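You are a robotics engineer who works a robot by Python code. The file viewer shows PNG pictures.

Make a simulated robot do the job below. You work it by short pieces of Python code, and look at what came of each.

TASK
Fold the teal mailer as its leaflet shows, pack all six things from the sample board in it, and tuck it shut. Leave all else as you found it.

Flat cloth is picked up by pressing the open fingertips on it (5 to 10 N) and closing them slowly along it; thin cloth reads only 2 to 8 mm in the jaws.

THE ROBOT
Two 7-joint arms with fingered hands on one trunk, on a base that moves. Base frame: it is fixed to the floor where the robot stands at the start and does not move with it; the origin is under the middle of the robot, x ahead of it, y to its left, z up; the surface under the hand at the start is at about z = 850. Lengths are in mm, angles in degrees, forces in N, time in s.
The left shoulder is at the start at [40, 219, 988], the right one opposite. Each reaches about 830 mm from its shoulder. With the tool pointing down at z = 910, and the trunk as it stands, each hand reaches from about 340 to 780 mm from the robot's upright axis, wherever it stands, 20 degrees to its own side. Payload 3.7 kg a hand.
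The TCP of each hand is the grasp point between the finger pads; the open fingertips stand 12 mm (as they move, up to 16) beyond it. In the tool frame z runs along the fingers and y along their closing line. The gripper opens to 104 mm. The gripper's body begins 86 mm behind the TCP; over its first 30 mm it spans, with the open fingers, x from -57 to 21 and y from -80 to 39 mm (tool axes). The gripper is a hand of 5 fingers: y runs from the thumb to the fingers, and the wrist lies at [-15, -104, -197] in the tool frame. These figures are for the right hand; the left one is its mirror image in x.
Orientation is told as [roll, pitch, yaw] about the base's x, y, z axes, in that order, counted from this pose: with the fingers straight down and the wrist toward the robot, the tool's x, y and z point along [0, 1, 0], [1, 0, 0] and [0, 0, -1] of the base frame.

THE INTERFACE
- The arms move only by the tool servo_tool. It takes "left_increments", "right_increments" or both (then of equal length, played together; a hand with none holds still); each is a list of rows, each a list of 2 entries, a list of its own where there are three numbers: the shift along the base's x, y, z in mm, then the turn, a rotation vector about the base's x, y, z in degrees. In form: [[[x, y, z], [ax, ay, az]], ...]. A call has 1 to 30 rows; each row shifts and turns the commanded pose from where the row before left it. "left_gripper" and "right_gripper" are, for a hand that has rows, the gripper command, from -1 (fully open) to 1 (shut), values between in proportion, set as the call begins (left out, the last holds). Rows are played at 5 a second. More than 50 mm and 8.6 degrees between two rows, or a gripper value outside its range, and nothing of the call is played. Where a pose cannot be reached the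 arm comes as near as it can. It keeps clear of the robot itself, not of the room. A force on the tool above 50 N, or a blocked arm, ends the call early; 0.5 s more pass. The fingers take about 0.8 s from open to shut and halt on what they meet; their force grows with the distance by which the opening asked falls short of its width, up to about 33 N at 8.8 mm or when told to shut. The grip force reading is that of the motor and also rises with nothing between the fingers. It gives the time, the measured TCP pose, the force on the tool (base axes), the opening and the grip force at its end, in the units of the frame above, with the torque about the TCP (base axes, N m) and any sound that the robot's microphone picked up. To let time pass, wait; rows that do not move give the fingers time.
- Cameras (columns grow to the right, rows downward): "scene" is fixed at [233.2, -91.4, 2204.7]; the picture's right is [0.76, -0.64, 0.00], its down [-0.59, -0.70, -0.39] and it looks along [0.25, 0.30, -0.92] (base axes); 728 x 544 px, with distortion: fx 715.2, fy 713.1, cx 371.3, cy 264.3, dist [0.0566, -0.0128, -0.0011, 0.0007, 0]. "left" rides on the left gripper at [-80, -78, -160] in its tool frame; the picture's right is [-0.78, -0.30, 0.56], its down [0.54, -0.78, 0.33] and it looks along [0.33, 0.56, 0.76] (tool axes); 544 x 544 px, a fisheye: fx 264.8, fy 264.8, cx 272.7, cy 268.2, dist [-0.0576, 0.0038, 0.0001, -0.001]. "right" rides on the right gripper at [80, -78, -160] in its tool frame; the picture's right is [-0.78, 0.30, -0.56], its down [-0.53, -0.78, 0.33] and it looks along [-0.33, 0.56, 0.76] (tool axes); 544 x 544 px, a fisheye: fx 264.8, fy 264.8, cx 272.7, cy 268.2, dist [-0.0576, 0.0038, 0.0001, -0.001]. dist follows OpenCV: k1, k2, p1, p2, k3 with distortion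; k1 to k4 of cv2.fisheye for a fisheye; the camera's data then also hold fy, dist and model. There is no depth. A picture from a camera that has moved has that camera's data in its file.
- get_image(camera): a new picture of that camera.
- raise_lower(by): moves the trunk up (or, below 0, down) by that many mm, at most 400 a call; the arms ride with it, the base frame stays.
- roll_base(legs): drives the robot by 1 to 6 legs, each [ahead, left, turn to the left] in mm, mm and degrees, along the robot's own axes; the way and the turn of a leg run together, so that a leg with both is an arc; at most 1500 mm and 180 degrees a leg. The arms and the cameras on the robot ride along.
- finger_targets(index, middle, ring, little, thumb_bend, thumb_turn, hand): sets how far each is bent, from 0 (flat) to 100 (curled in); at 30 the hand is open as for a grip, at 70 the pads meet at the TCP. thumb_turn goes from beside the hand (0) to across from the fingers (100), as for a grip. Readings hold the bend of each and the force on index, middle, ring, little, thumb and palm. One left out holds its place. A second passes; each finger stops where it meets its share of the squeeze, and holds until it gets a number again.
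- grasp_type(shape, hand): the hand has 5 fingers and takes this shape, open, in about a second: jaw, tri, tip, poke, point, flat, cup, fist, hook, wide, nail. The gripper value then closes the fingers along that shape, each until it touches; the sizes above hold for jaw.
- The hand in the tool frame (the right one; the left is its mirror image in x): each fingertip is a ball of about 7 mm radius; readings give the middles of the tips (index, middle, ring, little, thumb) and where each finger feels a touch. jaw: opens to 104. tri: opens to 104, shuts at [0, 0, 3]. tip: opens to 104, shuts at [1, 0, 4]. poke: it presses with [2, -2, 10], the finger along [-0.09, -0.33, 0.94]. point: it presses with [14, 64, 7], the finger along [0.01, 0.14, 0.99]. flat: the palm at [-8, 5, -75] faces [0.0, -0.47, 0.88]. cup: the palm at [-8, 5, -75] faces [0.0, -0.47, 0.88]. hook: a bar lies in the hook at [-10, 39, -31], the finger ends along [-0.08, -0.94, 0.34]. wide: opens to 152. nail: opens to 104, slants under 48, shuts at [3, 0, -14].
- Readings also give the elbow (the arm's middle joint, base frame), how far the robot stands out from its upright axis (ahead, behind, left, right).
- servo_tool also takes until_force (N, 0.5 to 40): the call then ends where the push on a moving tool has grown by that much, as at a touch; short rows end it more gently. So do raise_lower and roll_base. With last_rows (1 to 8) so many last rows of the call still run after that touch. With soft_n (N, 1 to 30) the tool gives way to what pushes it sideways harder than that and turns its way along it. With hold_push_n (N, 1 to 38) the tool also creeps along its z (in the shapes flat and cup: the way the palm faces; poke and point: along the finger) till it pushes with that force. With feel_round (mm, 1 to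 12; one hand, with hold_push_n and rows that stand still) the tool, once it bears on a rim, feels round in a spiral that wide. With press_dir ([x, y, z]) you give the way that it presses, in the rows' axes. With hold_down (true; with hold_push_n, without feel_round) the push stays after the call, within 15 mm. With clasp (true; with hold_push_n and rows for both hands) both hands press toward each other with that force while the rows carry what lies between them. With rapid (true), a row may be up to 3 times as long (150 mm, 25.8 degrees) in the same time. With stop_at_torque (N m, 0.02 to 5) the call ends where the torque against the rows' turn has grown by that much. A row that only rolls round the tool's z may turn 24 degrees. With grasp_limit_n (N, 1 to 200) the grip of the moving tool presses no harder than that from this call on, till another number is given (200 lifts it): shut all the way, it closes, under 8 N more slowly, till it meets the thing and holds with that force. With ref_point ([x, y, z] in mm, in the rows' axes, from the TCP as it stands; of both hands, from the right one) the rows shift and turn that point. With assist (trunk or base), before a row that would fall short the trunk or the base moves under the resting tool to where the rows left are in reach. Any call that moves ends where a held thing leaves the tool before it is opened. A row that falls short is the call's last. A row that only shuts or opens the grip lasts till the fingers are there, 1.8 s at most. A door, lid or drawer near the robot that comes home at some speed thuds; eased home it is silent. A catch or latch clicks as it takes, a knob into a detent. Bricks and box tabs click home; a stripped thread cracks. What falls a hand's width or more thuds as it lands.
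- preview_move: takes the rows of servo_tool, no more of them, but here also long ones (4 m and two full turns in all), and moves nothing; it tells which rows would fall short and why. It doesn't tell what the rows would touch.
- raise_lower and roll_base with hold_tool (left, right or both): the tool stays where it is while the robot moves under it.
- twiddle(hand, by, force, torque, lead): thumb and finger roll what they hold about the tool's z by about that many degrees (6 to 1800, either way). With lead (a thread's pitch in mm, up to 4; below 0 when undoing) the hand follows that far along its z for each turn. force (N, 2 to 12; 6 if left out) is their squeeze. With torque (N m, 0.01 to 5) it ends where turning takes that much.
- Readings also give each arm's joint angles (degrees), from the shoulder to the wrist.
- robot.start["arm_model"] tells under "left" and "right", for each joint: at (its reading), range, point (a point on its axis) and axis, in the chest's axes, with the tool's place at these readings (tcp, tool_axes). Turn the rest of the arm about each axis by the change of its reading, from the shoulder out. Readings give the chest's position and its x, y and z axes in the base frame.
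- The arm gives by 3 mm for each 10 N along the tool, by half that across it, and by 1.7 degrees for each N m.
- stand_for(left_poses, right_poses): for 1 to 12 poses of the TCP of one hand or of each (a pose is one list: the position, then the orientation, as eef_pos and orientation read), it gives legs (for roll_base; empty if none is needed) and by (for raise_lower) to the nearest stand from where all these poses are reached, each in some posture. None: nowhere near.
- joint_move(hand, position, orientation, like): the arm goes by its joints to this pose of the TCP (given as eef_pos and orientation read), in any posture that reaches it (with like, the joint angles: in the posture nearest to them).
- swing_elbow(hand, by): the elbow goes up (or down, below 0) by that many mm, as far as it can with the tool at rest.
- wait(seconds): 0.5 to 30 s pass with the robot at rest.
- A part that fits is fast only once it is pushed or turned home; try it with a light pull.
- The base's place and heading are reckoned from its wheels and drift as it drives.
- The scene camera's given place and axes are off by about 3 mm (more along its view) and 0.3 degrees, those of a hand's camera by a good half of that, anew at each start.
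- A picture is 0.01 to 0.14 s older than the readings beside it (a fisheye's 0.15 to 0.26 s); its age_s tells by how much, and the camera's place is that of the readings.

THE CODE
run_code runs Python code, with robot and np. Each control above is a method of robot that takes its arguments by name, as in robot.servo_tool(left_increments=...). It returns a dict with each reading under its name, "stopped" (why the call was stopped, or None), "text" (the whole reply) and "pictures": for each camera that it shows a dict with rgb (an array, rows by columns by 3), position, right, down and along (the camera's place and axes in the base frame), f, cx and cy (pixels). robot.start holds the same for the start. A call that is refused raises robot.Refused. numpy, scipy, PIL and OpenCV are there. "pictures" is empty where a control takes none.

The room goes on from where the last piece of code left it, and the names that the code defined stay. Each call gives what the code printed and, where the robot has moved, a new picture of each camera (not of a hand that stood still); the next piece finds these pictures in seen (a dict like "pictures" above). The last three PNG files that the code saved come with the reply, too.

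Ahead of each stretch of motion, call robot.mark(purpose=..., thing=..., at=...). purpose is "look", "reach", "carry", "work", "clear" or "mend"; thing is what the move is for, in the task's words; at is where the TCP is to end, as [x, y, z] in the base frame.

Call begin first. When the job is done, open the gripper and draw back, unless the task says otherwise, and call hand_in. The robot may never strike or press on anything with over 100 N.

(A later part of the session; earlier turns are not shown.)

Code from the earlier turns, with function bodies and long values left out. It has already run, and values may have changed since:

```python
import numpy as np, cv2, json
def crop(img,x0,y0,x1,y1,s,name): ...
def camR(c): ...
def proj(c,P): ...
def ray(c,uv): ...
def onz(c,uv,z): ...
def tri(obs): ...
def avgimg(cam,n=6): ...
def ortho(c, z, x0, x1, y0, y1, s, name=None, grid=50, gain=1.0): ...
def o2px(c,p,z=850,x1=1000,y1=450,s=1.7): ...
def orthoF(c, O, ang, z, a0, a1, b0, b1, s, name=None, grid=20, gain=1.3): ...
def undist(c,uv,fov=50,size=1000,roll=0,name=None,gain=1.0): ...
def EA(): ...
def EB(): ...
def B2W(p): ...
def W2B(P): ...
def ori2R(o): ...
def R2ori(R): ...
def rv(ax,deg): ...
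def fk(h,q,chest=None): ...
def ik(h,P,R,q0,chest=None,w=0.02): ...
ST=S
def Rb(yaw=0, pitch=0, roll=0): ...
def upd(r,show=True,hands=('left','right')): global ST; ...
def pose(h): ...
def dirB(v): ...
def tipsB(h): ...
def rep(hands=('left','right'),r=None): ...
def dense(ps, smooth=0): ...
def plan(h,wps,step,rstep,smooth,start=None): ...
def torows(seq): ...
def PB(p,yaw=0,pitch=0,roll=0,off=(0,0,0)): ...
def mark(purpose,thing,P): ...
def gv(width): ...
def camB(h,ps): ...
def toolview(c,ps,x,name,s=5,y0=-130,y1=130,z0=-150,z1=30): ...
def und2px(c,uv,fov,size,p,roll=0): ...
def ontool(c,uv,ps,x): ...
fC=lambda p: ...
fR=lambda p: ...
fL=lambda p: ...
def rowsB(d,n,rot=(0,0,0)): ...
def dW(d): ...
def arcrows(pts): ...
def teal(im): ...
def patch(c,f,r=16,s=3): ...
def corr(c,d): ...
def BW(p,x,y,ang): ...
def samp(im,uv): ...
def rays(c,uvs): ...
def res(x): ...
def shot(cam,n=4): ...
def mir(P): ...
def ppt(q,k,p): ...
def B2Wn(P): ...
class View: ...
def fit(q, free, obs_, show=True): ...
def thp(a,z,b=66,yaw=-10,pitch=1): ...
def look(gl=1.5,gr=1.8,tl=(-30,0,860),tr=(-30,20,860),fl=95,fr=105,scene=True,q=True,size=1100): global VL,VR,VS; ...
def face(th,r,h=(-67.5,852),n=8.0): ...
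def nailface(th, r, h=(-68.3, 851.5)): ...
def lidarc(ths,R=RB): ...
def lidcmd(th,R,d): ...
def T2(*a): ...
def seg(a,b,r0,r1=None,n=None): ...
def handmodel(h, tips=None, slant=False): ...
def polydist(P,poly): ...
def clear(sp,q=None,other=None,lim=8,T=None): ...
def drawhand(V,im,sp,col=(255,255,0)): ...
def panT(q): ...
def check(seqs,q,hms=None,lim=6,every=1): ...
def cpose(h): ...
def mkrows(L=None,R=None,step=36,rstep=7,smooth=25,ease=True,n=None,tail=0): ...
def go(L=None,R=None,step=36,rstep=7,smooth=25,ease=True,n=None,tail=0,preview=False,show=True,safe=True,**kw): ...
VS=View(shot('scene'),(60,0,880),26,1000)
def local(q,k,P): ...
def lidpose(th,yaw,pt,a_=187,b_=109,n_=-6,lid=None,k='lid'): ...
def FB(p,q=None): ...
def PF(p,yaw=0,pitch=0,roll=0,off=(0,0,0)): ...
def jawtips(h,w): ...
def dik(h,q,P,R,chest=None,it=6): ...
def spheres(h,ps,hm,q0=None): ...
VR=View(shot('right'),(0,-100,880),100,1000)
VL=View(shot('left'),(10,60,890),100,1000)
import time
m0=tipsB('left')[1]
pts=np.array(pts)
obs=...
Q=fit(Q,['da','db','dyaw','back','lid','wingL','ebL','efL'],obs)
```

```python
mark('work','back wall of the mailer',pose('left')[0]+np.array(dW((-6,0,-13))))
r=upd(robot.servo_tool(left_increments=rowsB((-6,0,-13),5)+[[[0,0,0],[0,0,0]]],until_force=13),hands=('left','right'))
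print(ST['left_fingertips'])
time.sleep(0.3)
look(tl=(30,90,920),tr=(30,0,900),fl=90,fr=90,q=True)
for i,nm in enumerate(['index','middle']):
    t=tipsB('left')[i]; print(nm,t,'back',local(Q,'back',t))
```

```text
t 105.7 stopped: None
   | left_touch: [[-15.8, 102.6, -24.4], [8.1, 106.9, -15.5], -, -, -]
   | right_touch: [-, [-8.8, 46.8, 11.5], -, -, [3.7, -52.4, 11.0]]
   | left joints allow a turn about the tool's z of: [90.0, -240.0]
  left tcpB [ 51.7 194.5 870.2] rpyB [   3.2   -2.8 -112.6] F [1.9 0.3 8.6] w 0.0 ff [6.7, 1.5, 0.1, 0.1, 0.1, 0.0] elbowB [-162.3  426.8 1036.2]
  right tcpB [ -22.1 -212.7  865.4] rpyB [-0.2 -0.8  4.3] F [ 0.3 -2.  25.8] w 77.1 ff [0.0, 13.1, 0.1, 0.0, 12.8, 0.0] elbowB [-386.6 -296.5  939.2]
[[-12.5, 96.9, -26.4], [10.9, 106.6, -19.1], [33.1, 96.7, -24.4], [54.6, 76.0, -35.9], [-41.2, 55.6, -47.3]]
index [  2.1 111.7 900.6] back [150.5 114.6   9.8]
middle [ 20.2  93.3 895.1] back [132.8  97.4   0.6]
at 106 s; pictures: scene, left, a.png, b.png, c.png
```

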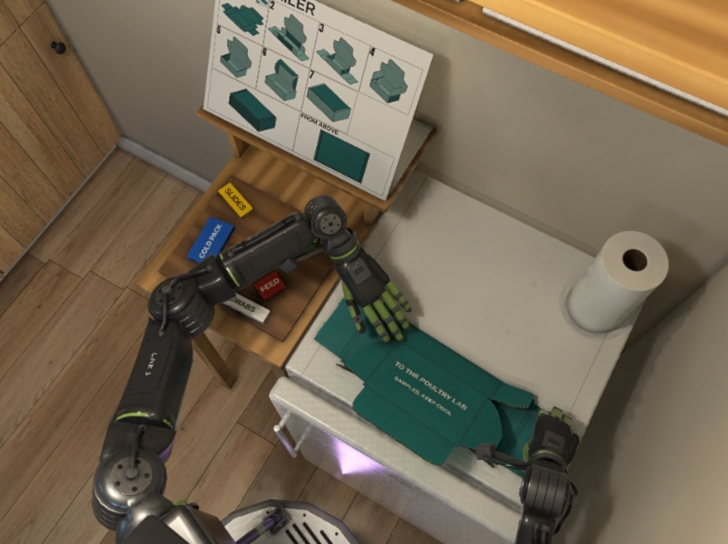

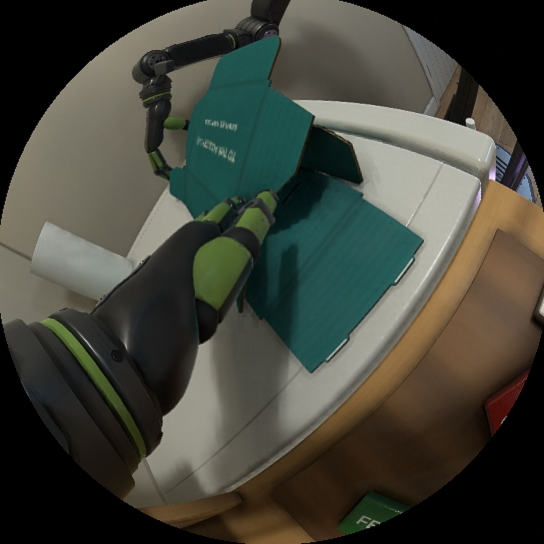

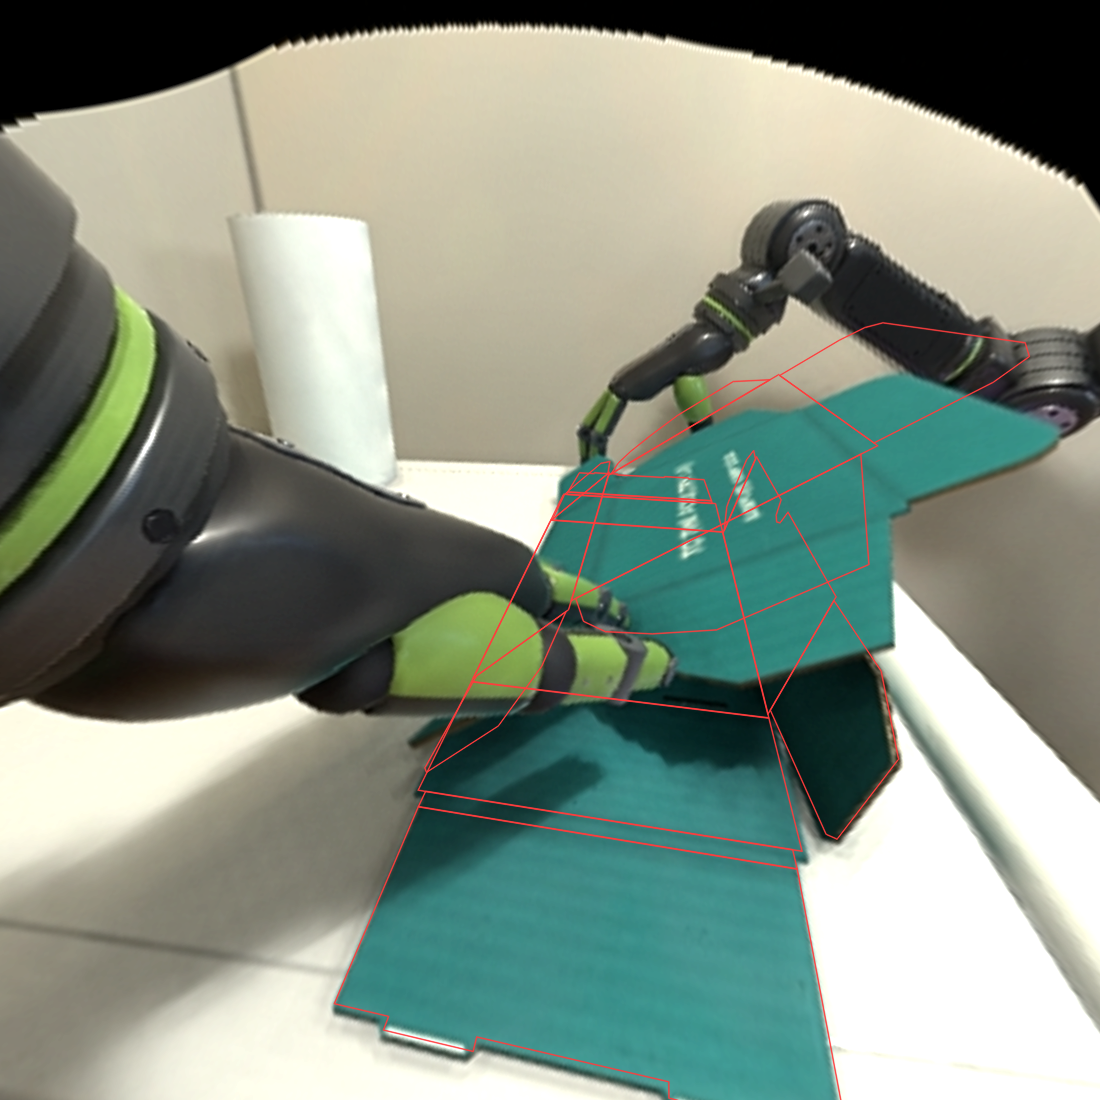

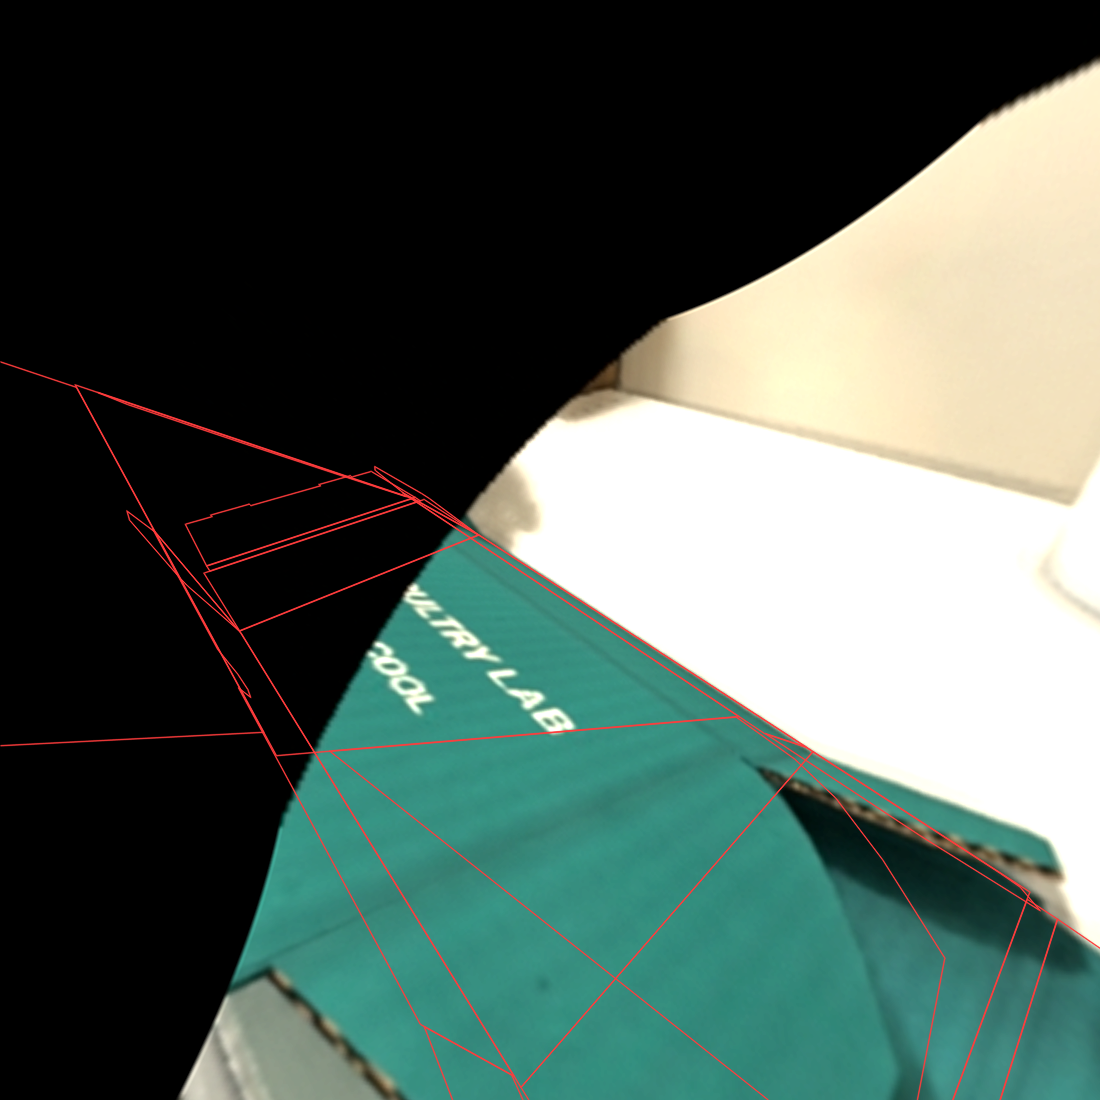

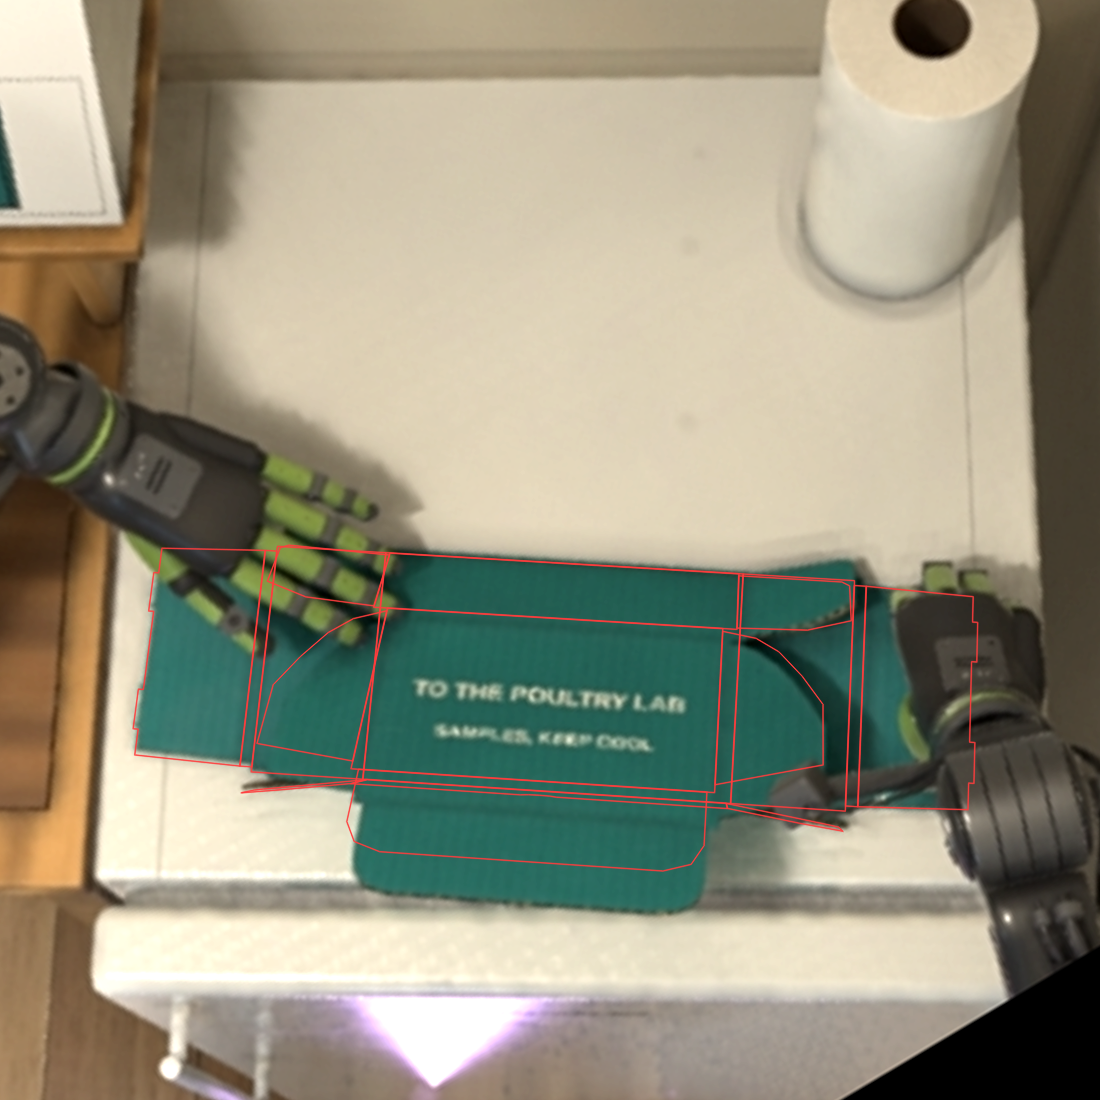

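```python
mark('work','back wall of the mailer',pose('left')[0]+np.array(dW((-4,0,-11))))
r=upd(robot.servo_tool(left_increments=rowsB((-4,0,-11),4)+[[[0,0,0],[0,0,0]]],until_force=12),hands=('left','right'))
print(ST['left_fingertips'])
time.sleep(0.3)
look(tl=(30,90,920),tr=(30,0,900),fl=90,fr=90,q=False)
for i,nm in enumerate(['index','middle']):
    t=tipsB('left')[i]; print(nm,t,'back',local(Q,'back',t))
```

```text
t 108.0 stopped: None
   | left_touch: [[-15.3, 101.5, -23.4], [9.7, 108.0, -17.9], -, -, -]
   | right_touch: [[8.6, 46.3, 11.4], [-9.3, 45.6, 10.2], -, -, [3.5, -50.8, 11.1]]
   | left joints allow a turn about the tool's z of: [90.0, -230.0]
  left tcpB [ 47.7 192.7 862.4] rpyB [   3.5   -3.8 -112.9] F [ 2.6  2.7 12.5] w 96.2 ff [8.0, 5.1, 0.0, 0.0, 0.0, 0.1] elbowB [-167.5  429.6 1031.6]
  right tcpB [ -22.3 -212.3  863.4] rpyB [ 0.  -0.2  3.8] F [ 0.7 -0.4 24.9] w 75.7 ff [2.6, 7.6, 0.2, 0.0, 14.5, 0.2] elbowB [-386.8 -294.2  940. ]
[[-12.3, 96.1, -25.2], [12.3, 107.9, -22.2], [33.1, 96.7, -24.4], [54.6, 76.0, -35.9], [-41.2, 55.6, -47.3]]
index [ -1.7 111.3 893.1] back [148.2 114.   17.8]
middle [ 16.4  90.7 892.4] back [133.6  94.6   5. ]
at 109 s; pictures: scene, left, a.png, b.png, c.png
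```

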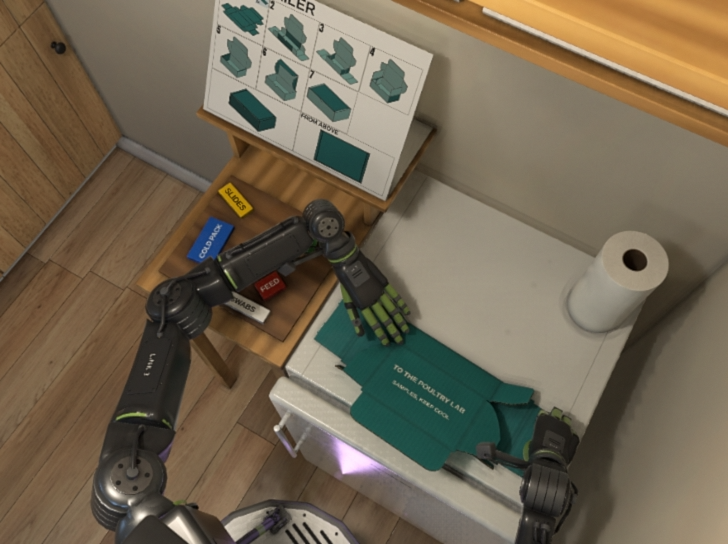

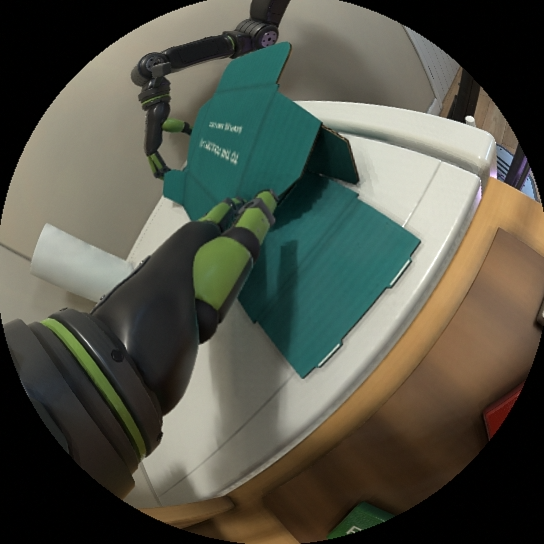

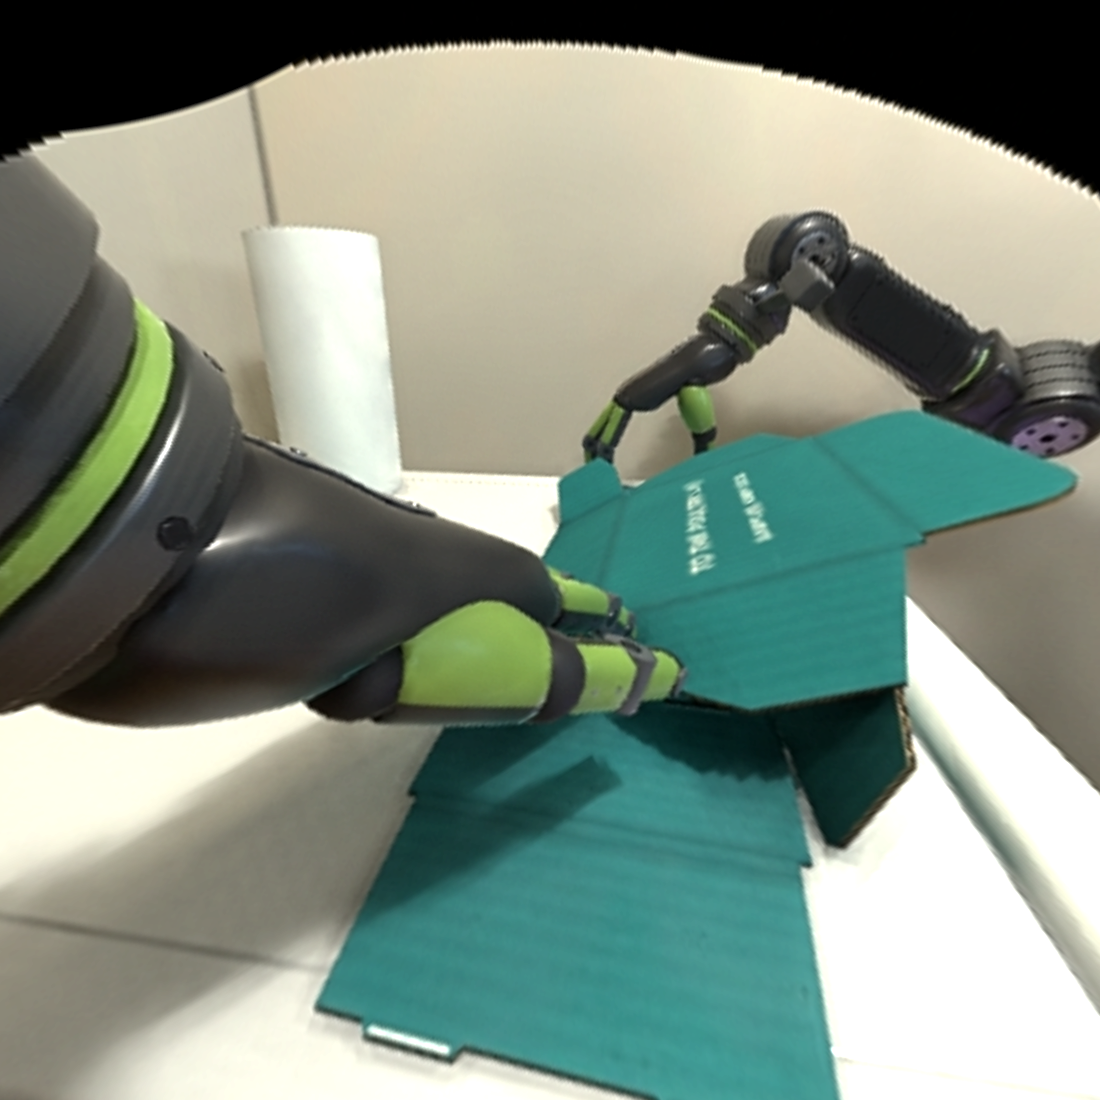

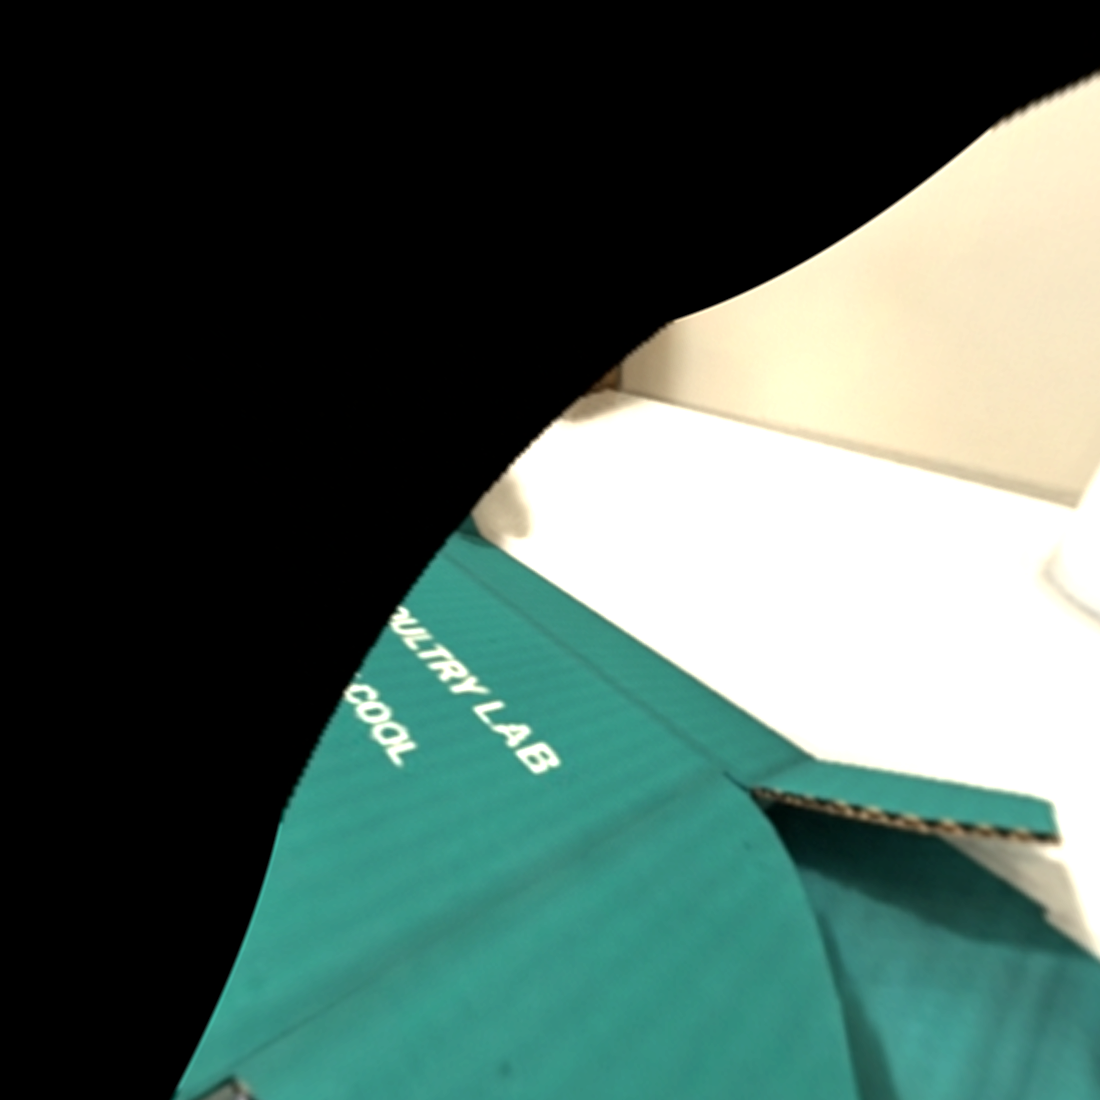

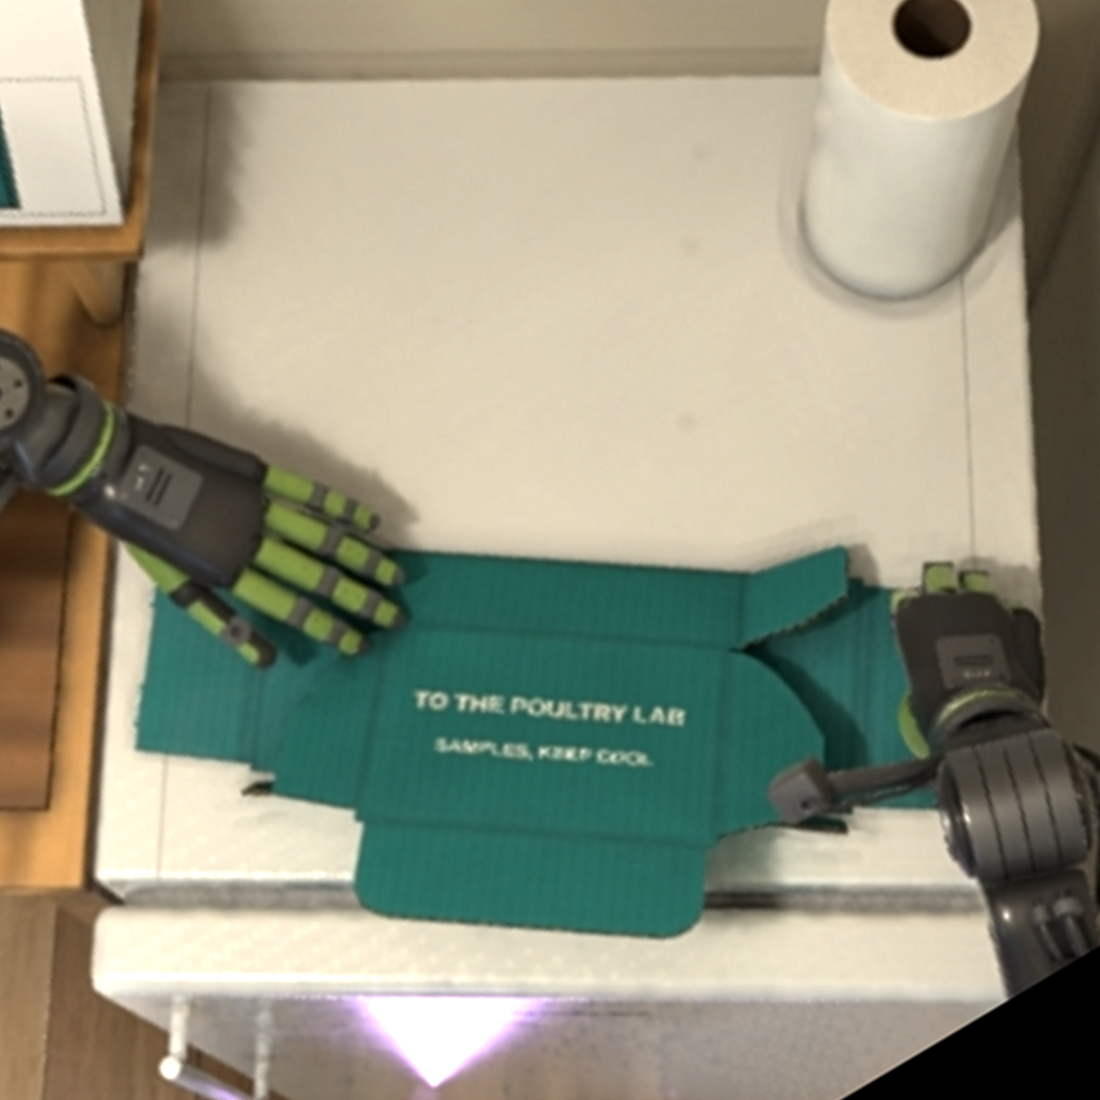

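```python
obs=[(VS,(135,749),'inL',(-63.5,241.5,1.5)),(VS,(252,769),'sideL',(-69,172,1.5)),(VS,(716,834),'lid',(268.5,-96)),(VS,(354,819),'lid',(268.5,96)),(VS,(272,793),'wingL',(243.5,152.5)),(VS,(738,649),'back',(133.5,-96)),(VS,(846,546),'ebR',(73,-168)),
(VL,(316,1007),'inL',(63.5,241.5,1.5)),(VL,(812,865),'sideL',(-69,172,1.5)),(VL,(408,794),'sideL',(69,172,1.5)),(VL,(905,685),'wingL',(243.5,152.5)),(VL,(750,708),'wingL',(195,152.5)),(VL,(905,546),'wingL',(262.5,96)),(VL,(915,767),'efL',(-115,169)),(VL,(841,846),'efL',(-75.5,169))]
Q=fit(Q,['da','db','dyaw','back','lid','wingL','ebR','efL'],obs); Q['ebL']=Q['ebR']
FI=np.array([-11.6,94.,-22.]); FM=np.array([9.6,106,-18.5])
print(local(Q,'back',tipsB('left')[0]),local(Q,'wingL',tipsB('left')[0]))
hmL=handmodel('left',[FI,FM,(33,97,-24),(55,76,-36),(-41.5,56.5,-47)])
def qq_(th):
    u=np.clip((th-70)/(Q['back']-70),0,1)
    return {**Q,'back':th,'lid':10*u,'wingL':10*u,'ebL':-8,'ebR':-8}
keys=[(135,-110,-7),(120,-103,-12),(105,-96,-17),(90,-88,-20),(75,-82,-20),(62,-80,-20)]
wp=[PB(ppt(qq_(th),'wingL',(153,112,-8)),yw,pt,2*(yw<-100),off=FI) for th,yw,pt in keys]
s=go(L=wp,step=14,rstep=4,smooth=8,preview=True)
q0=np.array(ST['left_joint angles'],float)
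for (th,_,_),w in zip(keys,wp):
    print(th,clear(spheres('left',w,hmL,q0),qq_(th),None,lim=10),q0.round())
```

```text
{'da': np.float64(-7.6), 'db': np.float64(-2.2), 'dyaw': np.float64(-3.4), 'back': np.float64(144.6), 'lid': np.float64(14.8), 'wingL': np.float64(22.7), 'ebR': np.float64(-22.9), 'efL': np.float64(-9.6)} res [-1.1  1.1 -0.8  0.1 -2.9  1.8  0.   0.5 -0.8  0.9 -3.5 -5.1 -1.7 -0.1 -0.7  1.  -2.7 -0.7 -1.2 -1.2  0.1 -1.2  0.1  0.3 -1.1  0.4 -2.2  0.2  1.5 -1.1]
[150.1 113.6   6.6] [151.2 113.1  -4.8]
12 rows; every row is in reach
135 index/wingL:7 indextip/lid:9 indextip/wingL:0 middletip/back:7 middletip/lid:6 middletip/ebL:10 middletip/wingL:6 [ 66.  46. -54.  60. 110. -88. -81.]
120 index/wingL:5 indextip/lid:9 indextip/wingL:0 thumbtip/wingL:5 [ 64.  48. -52.  61. 114. -84. -78.]
105 index/wingL:2 indextip/lid:9 indextip/wingL:0 thumbtip/wingL:9 [ 62.  49. -50.  59. 117. -80. -76.]
90 index/wingL:-3 indextip/lid:9 indextip/wingL:-1 [ 58.  50. -48.  62. 118. -72. -72.]
75 index/wingL:-10 indextip/lid:9 indextip/wingL:-2 middle/wingL:10 [ 57.  51. -48.  63. 116. -67. -68.]
62 index/wingL:-9 indextip/lid:9 indextip/wingL:-3 middle/wingL:5 [ 58.  49. -48.  59. 116. -66. -69.]
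at 109 s; pictures: scene
```

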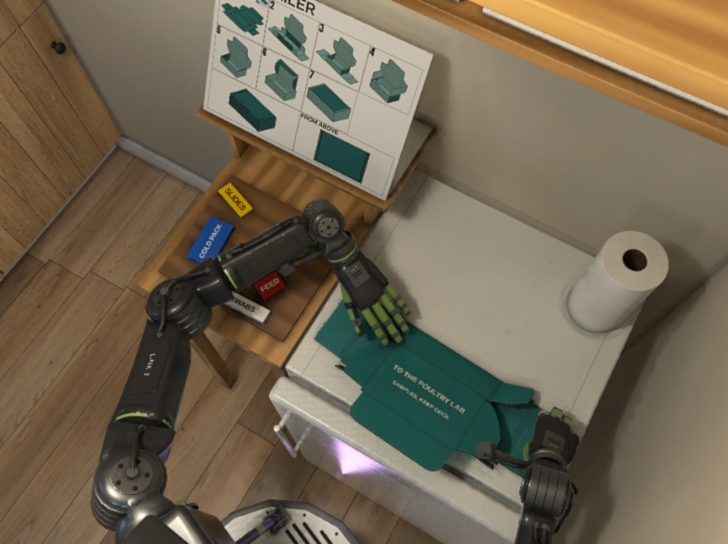

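```python
keys=[(136,-110,-11,(152,113,-8)),(121,-104,-18,(152,113,-8)),(105,-98,-21,(152,113,-8)),(90,-92,-22,(152,114,-9)),(76,-88,-22,(150,118,-12)),(66,-86,-20,(140,130,-19))]
wp=[PB(ppt(qq_(th),'wingL',p),yw,pt,2*(yw<-100),off=FI) for th,yw,pt,p in keys]
wp.append(PB(ppt({**qq_(66),'ebL':-5},'ebL',(112,142,-22)),-86,-14,off=FI))
q0=np.array(ST['left_joint angles'],float)
for (th,*_),w in zip(keys+[(66,)],wp):
    print(th,W2B(w[0]),clear(spheres('left',w,hmL,q0),qq_(max(th,68)),None,lim=10),q0.round())
```

```text
136 [ 51.5 189.6 872.2] index/wingL:7 indextip/wingL:-1 middletip/back:7 middletip/lid:6 middletip/ebL:9 middletip/wingL:6 [ 64.  46. -53.  58. 113. -88. -84.]
121 [ 60.2 187.  875.5] index/wingL:5 indextip/wingL:-1 thumbtip/wingL:9 [ 61.  47. -50.  56. 118. -85. -84.]
105 [ 73.9 185.6 879.2] index/wingL:2 indextip/wingL:0 [ 61.  46. -48.  53. 120. -83. -82.]
90 [ 89.7 185.9 879.2] index/wingL:0 indextip/wingL:0 [ 60.  47. -48.  53. 120. -78. -79.]
76 [107.9 189.1 871.9] index/wingL:-4 indextip/wingL:2 [ 61.  45. -48.  49. 119. -76. -79.]
66 [121.1 202.1 855.8] index/wingL:8 wrist/shelf:26 [ 62.  44. -49.  43. 117. -76. -82.]
66 [115.7 217.4 836.4] index/ebL:1 wrist/shelf:29 [ 62.  45. -51.  46. 114. -75. -80.]
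at 109 s; pictures: none, as the robot has not moved
```

```python
wp[-1]=PB(ppt({**qq_(66),'ebL':-5},'ebL',(114,143,-26)),-86,-15,off=FI)
mark('reach','back left ear of the mailer',wp[-1])
r=go(L=wp,step=14,rstep=4,smooth=8,tail=2); rep(('right',))
time.sleep(0.5)
look(tl=(50,90,900),tr=(30,0,900),fl=90,fr=100,q=False)
```

```text
t 112.5 stopped: None
   | left_mean force: [-0.07, -0.22, -0.52]
   | right_mean force: [-0.39, -1.04, 26.18]
   | right_touch: [[9.0, 45.7, 12.3], [-8.9, 44.3, 11.1], -, -, [3.3, -51.5, 11.0]]
   | left joints allow a turn about the tool's z of: [10.0, -200.0]
  left tcpB [118.8 218.6 826.3] rpyB [ -0.1 -12.  -86.7] F [-0.4 -0.5  0.4] w 96.2 ff [0.1, 0.1, 0.0, 0.0, 0.0, 0.0] elbowB [-163.1  409.8 1014.8]
t 112.5 stopped: None
   | left_mean force: [-0.07, -0.22, -0.52]
   | right_mean force: [-0.39, -1.04, 26.18]
   | right_touch: [[9.0, 45.7, 12.3], [-8.9, 44.3, 11.1], -, -, [3.3, -51.5, 11.0]]
   | left joints allow a turn about the tool's z of: [10.0, -200.0]
  right tcpB [ -22.2 -212.1  863.4] rpyB [ 0.1 -0.4  3.8] F [-0.3 -1.1 25.8] w 74.2 ff [4.9, 7.5, 0.1, 0.0, 13.4, 0.0] elbowB [-388.8 -294.   940.3]
at 113 s; pictures: scene, left, a.png, b.png, c.png
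```

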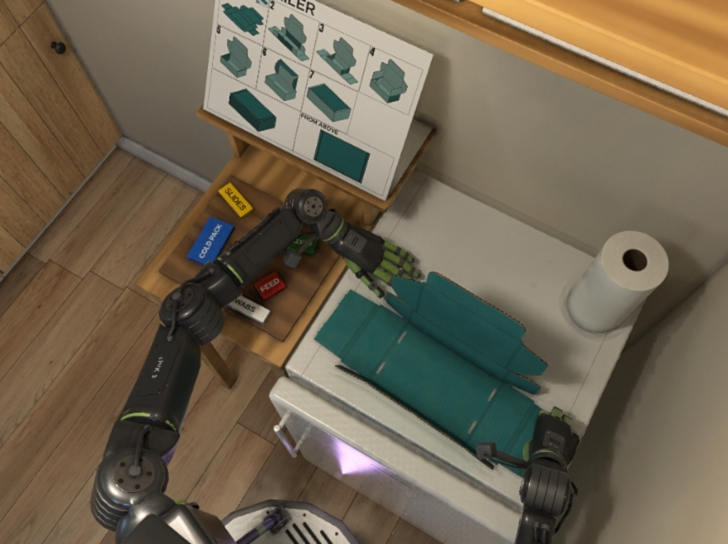

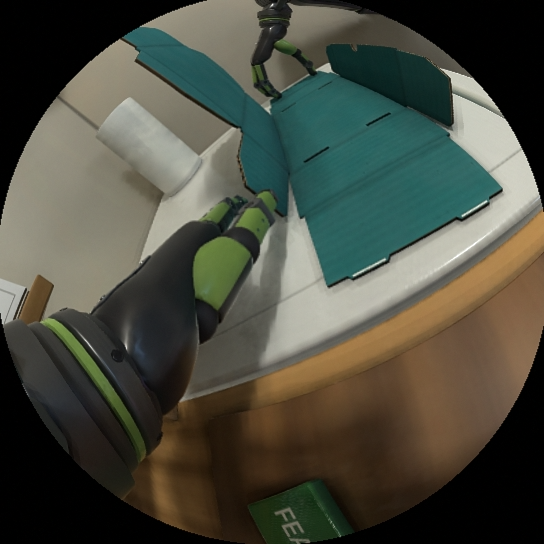

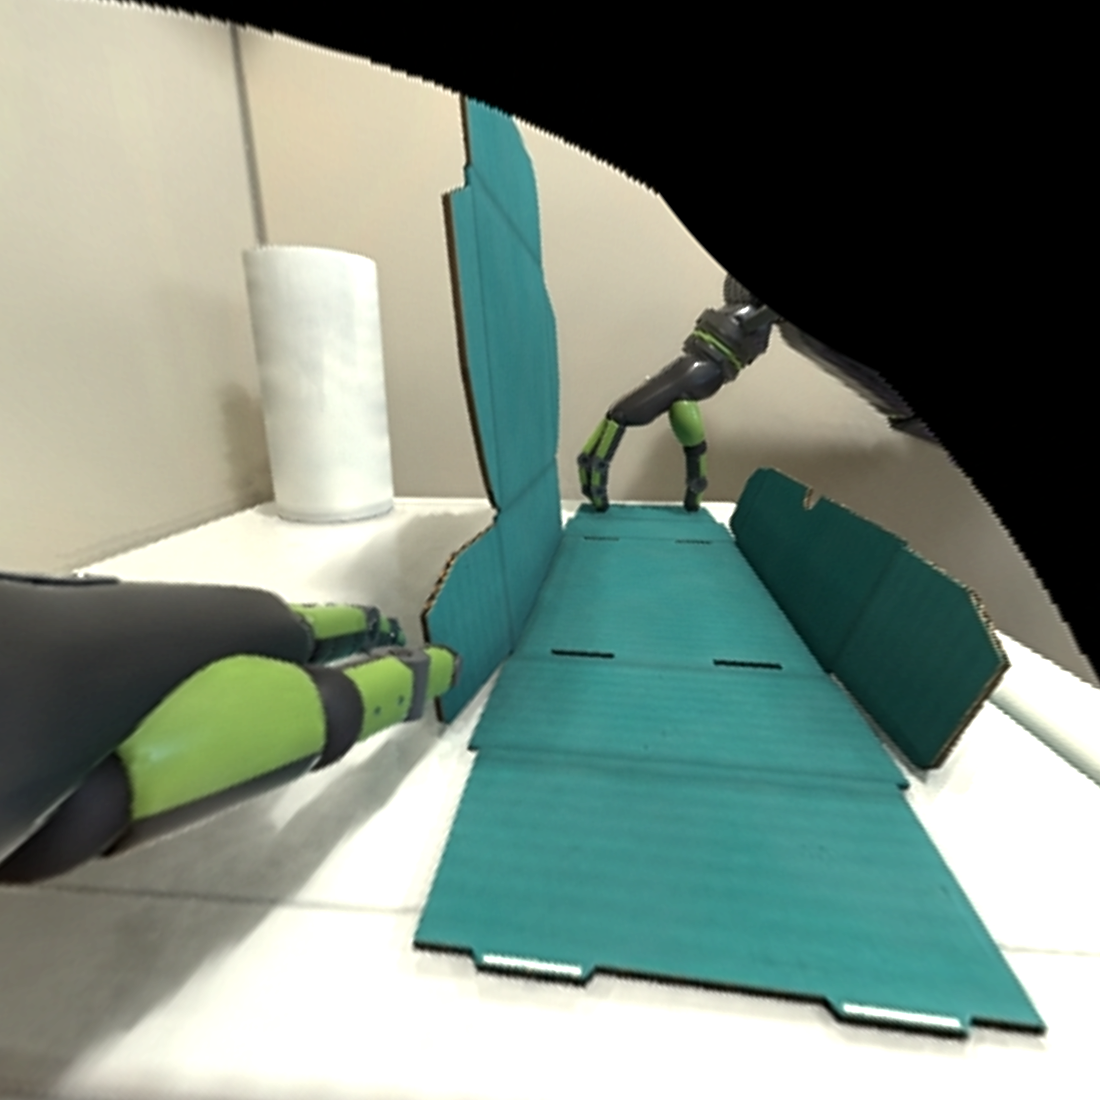

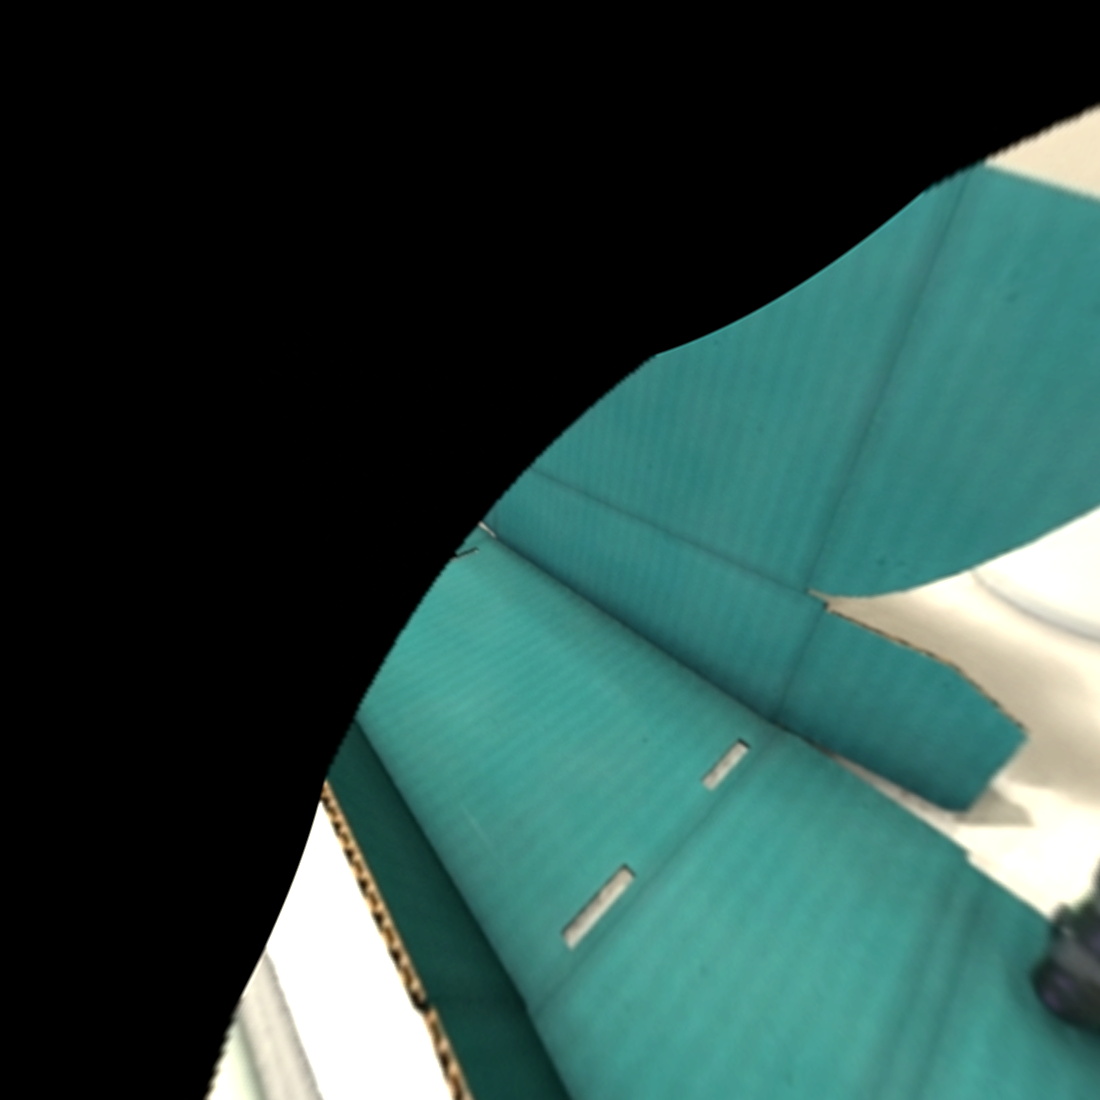

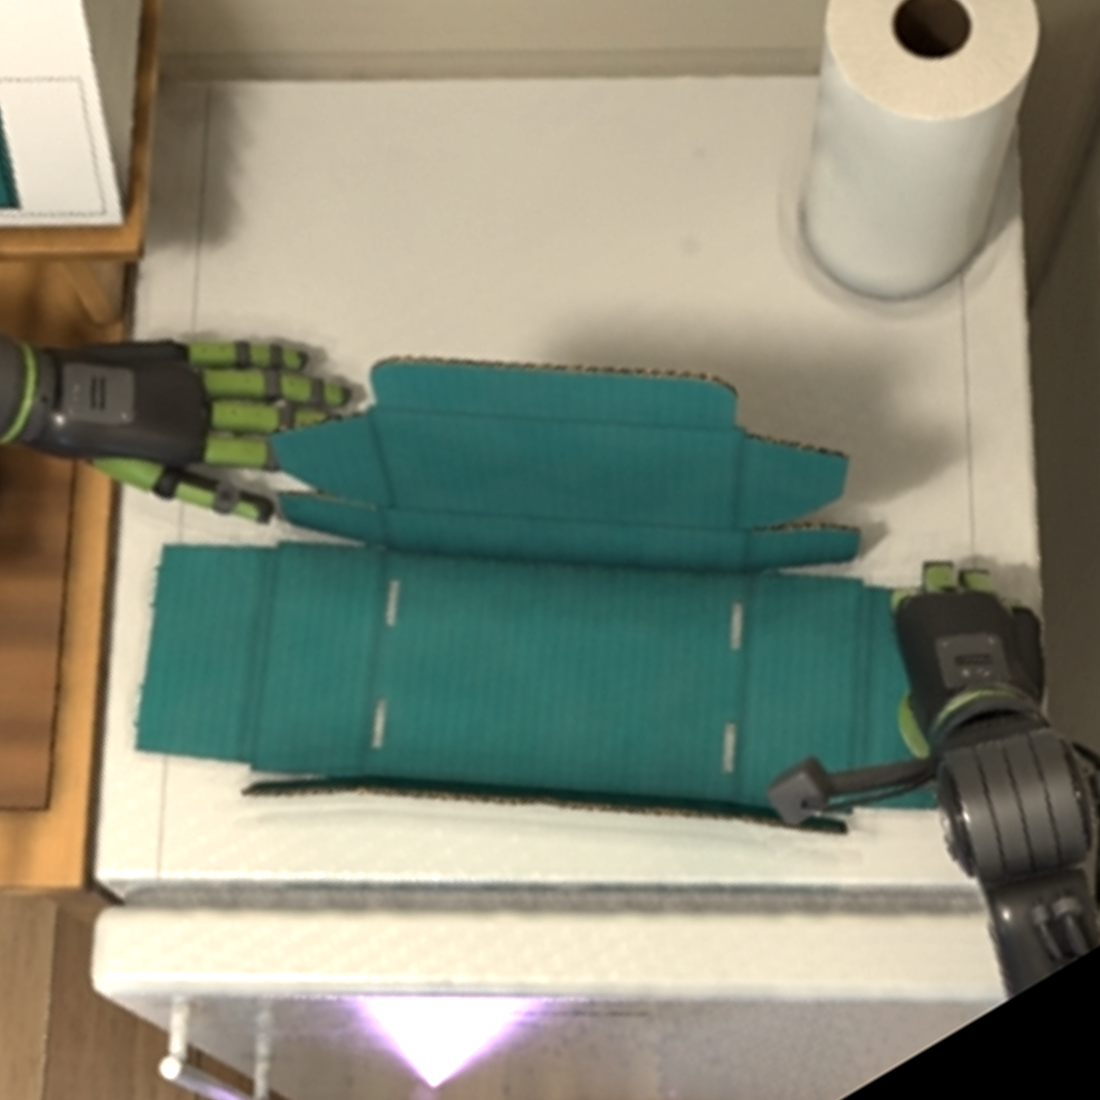

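```python
obs=[(VS,(135,749),'inL',(-63.5,241.5,1.5)),(VS,(163,546),'inL',(63.5,241.5,1.5)),(VS,(252,768),'sideL',(-69,172,1.5)),(VS,(278,542),'sideL',(69,172,1.5)),(VS,(863,578),'sideR',(69,-172,1.5)),(VS,(393,602),'floor',(36.5,101,1.5)),(VS,(379,723),'floor',(-36.5,101,1.5)),(VS,(736,625),'floor',(36.5,-101,1.5)),(VS,(729,748),'floor',(-36.5,-101,1.5)),
(VS,(848,456),'wingR',(243.5,-152.5)),(VS,(272,436),'wingL',(243.5,152.5)),(VS,(858,531),'ebR',(116,-169)),
(VL,(414,942),'inL',(63.5,241.5,1.5)),(VL,(1046,1026),'inL',(-63.5,241.5,1.5)),(VL,(909,784),'sideL',(-69,172,1.5)),(VL,(468,746),'sideL',(69,172,1.5)),(VL,(446,195),'wingL',(243.5,152.5)),(VL,(1007,662),'efL',(-115,169)),(VL,(934,766),'efL',(-75.5,169)),(VL,(424,615),'ebL',(116,169)),(VL,(441,718),'ebL',(75.5,169)),(VL,(497,514),'back',(133.5,100)),(VL,(905,545),'front',(-133.3,104)),(VL,(583,654),'floor',(36.5,101,1.5)),(VL,(748,665),'floor',(-36.5,101,1.5)),
(VR,(725,764),'floor',(36.5,-101,0)),(VR,(598,907),'floor',(-36.5,-101,0)),(VR,(828,606),'back',(133.5,-104)),(VR,(1027,733),'ebR',(116,-169)),(VR,(968,852),'sideR',(69,-172,1.5))]
Q=fit({**Q,'back':72,'lid':0,'wingL':0},['da','db','dyaw','back','front','lid','wingL','wingR','ebR','ebL','efL'],obs)
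VL.img('a.png',Q); VR.img('b.png',Q); VS.img('c.png',Q)
print(local(Q,'ebL',tipsB('left')[0]),tipsB('left'))
```

```text
{'da': np.float64(-8.9), 'db': np.float64(-3.8), 'dyaw': np.float64(-4.0), 'back': np.float64(83.9), 'front': np.float64(68.8), 'lid': np.float64(1.5), 'wingL': np.float64(9.1), 'wingR': np.float64(-0.2), 'ebR': np.float64(-9.3), 'ebL': np.float64(-10.2), 'efL': np.float64(-8.0)} res [-0.3  0.8  0.4 -0.  -0.3  0.4  0.2  0.8 -2.3  0.5 -0.6  0.4 -0.2  0.3 -1.2  0.3 -1.2 -0.2 -0.4 -0.2 -0.7 -0.7 -0.6  0.9 -3.3 -4.  -2.6 -3.9 -4.  -2.3 -0.6
 -4.1 -1.6 -1.5  0.6  0.4 -0.7  0.1 -1.  -0.5  0.6 -0.1 -0.2  0.7 -0.4 -2.1 -1.3 -1.1 -1.8 -1.3 -2.3 -1.4 -3.3 -2.6 -2.7 -4.1 -0.7 -1.  -2.2 -1.6]
[ 92.8 147.7 -32.4] [[111.7 129.3 871. ]
 [136.  120.  866.5]
 [157.  131.2 870.2]
 [177.2 155.  877.1]
 [ 80.3 171.8 884.2]]
at 113 s; pictures: a.png, b.png, c.png
```

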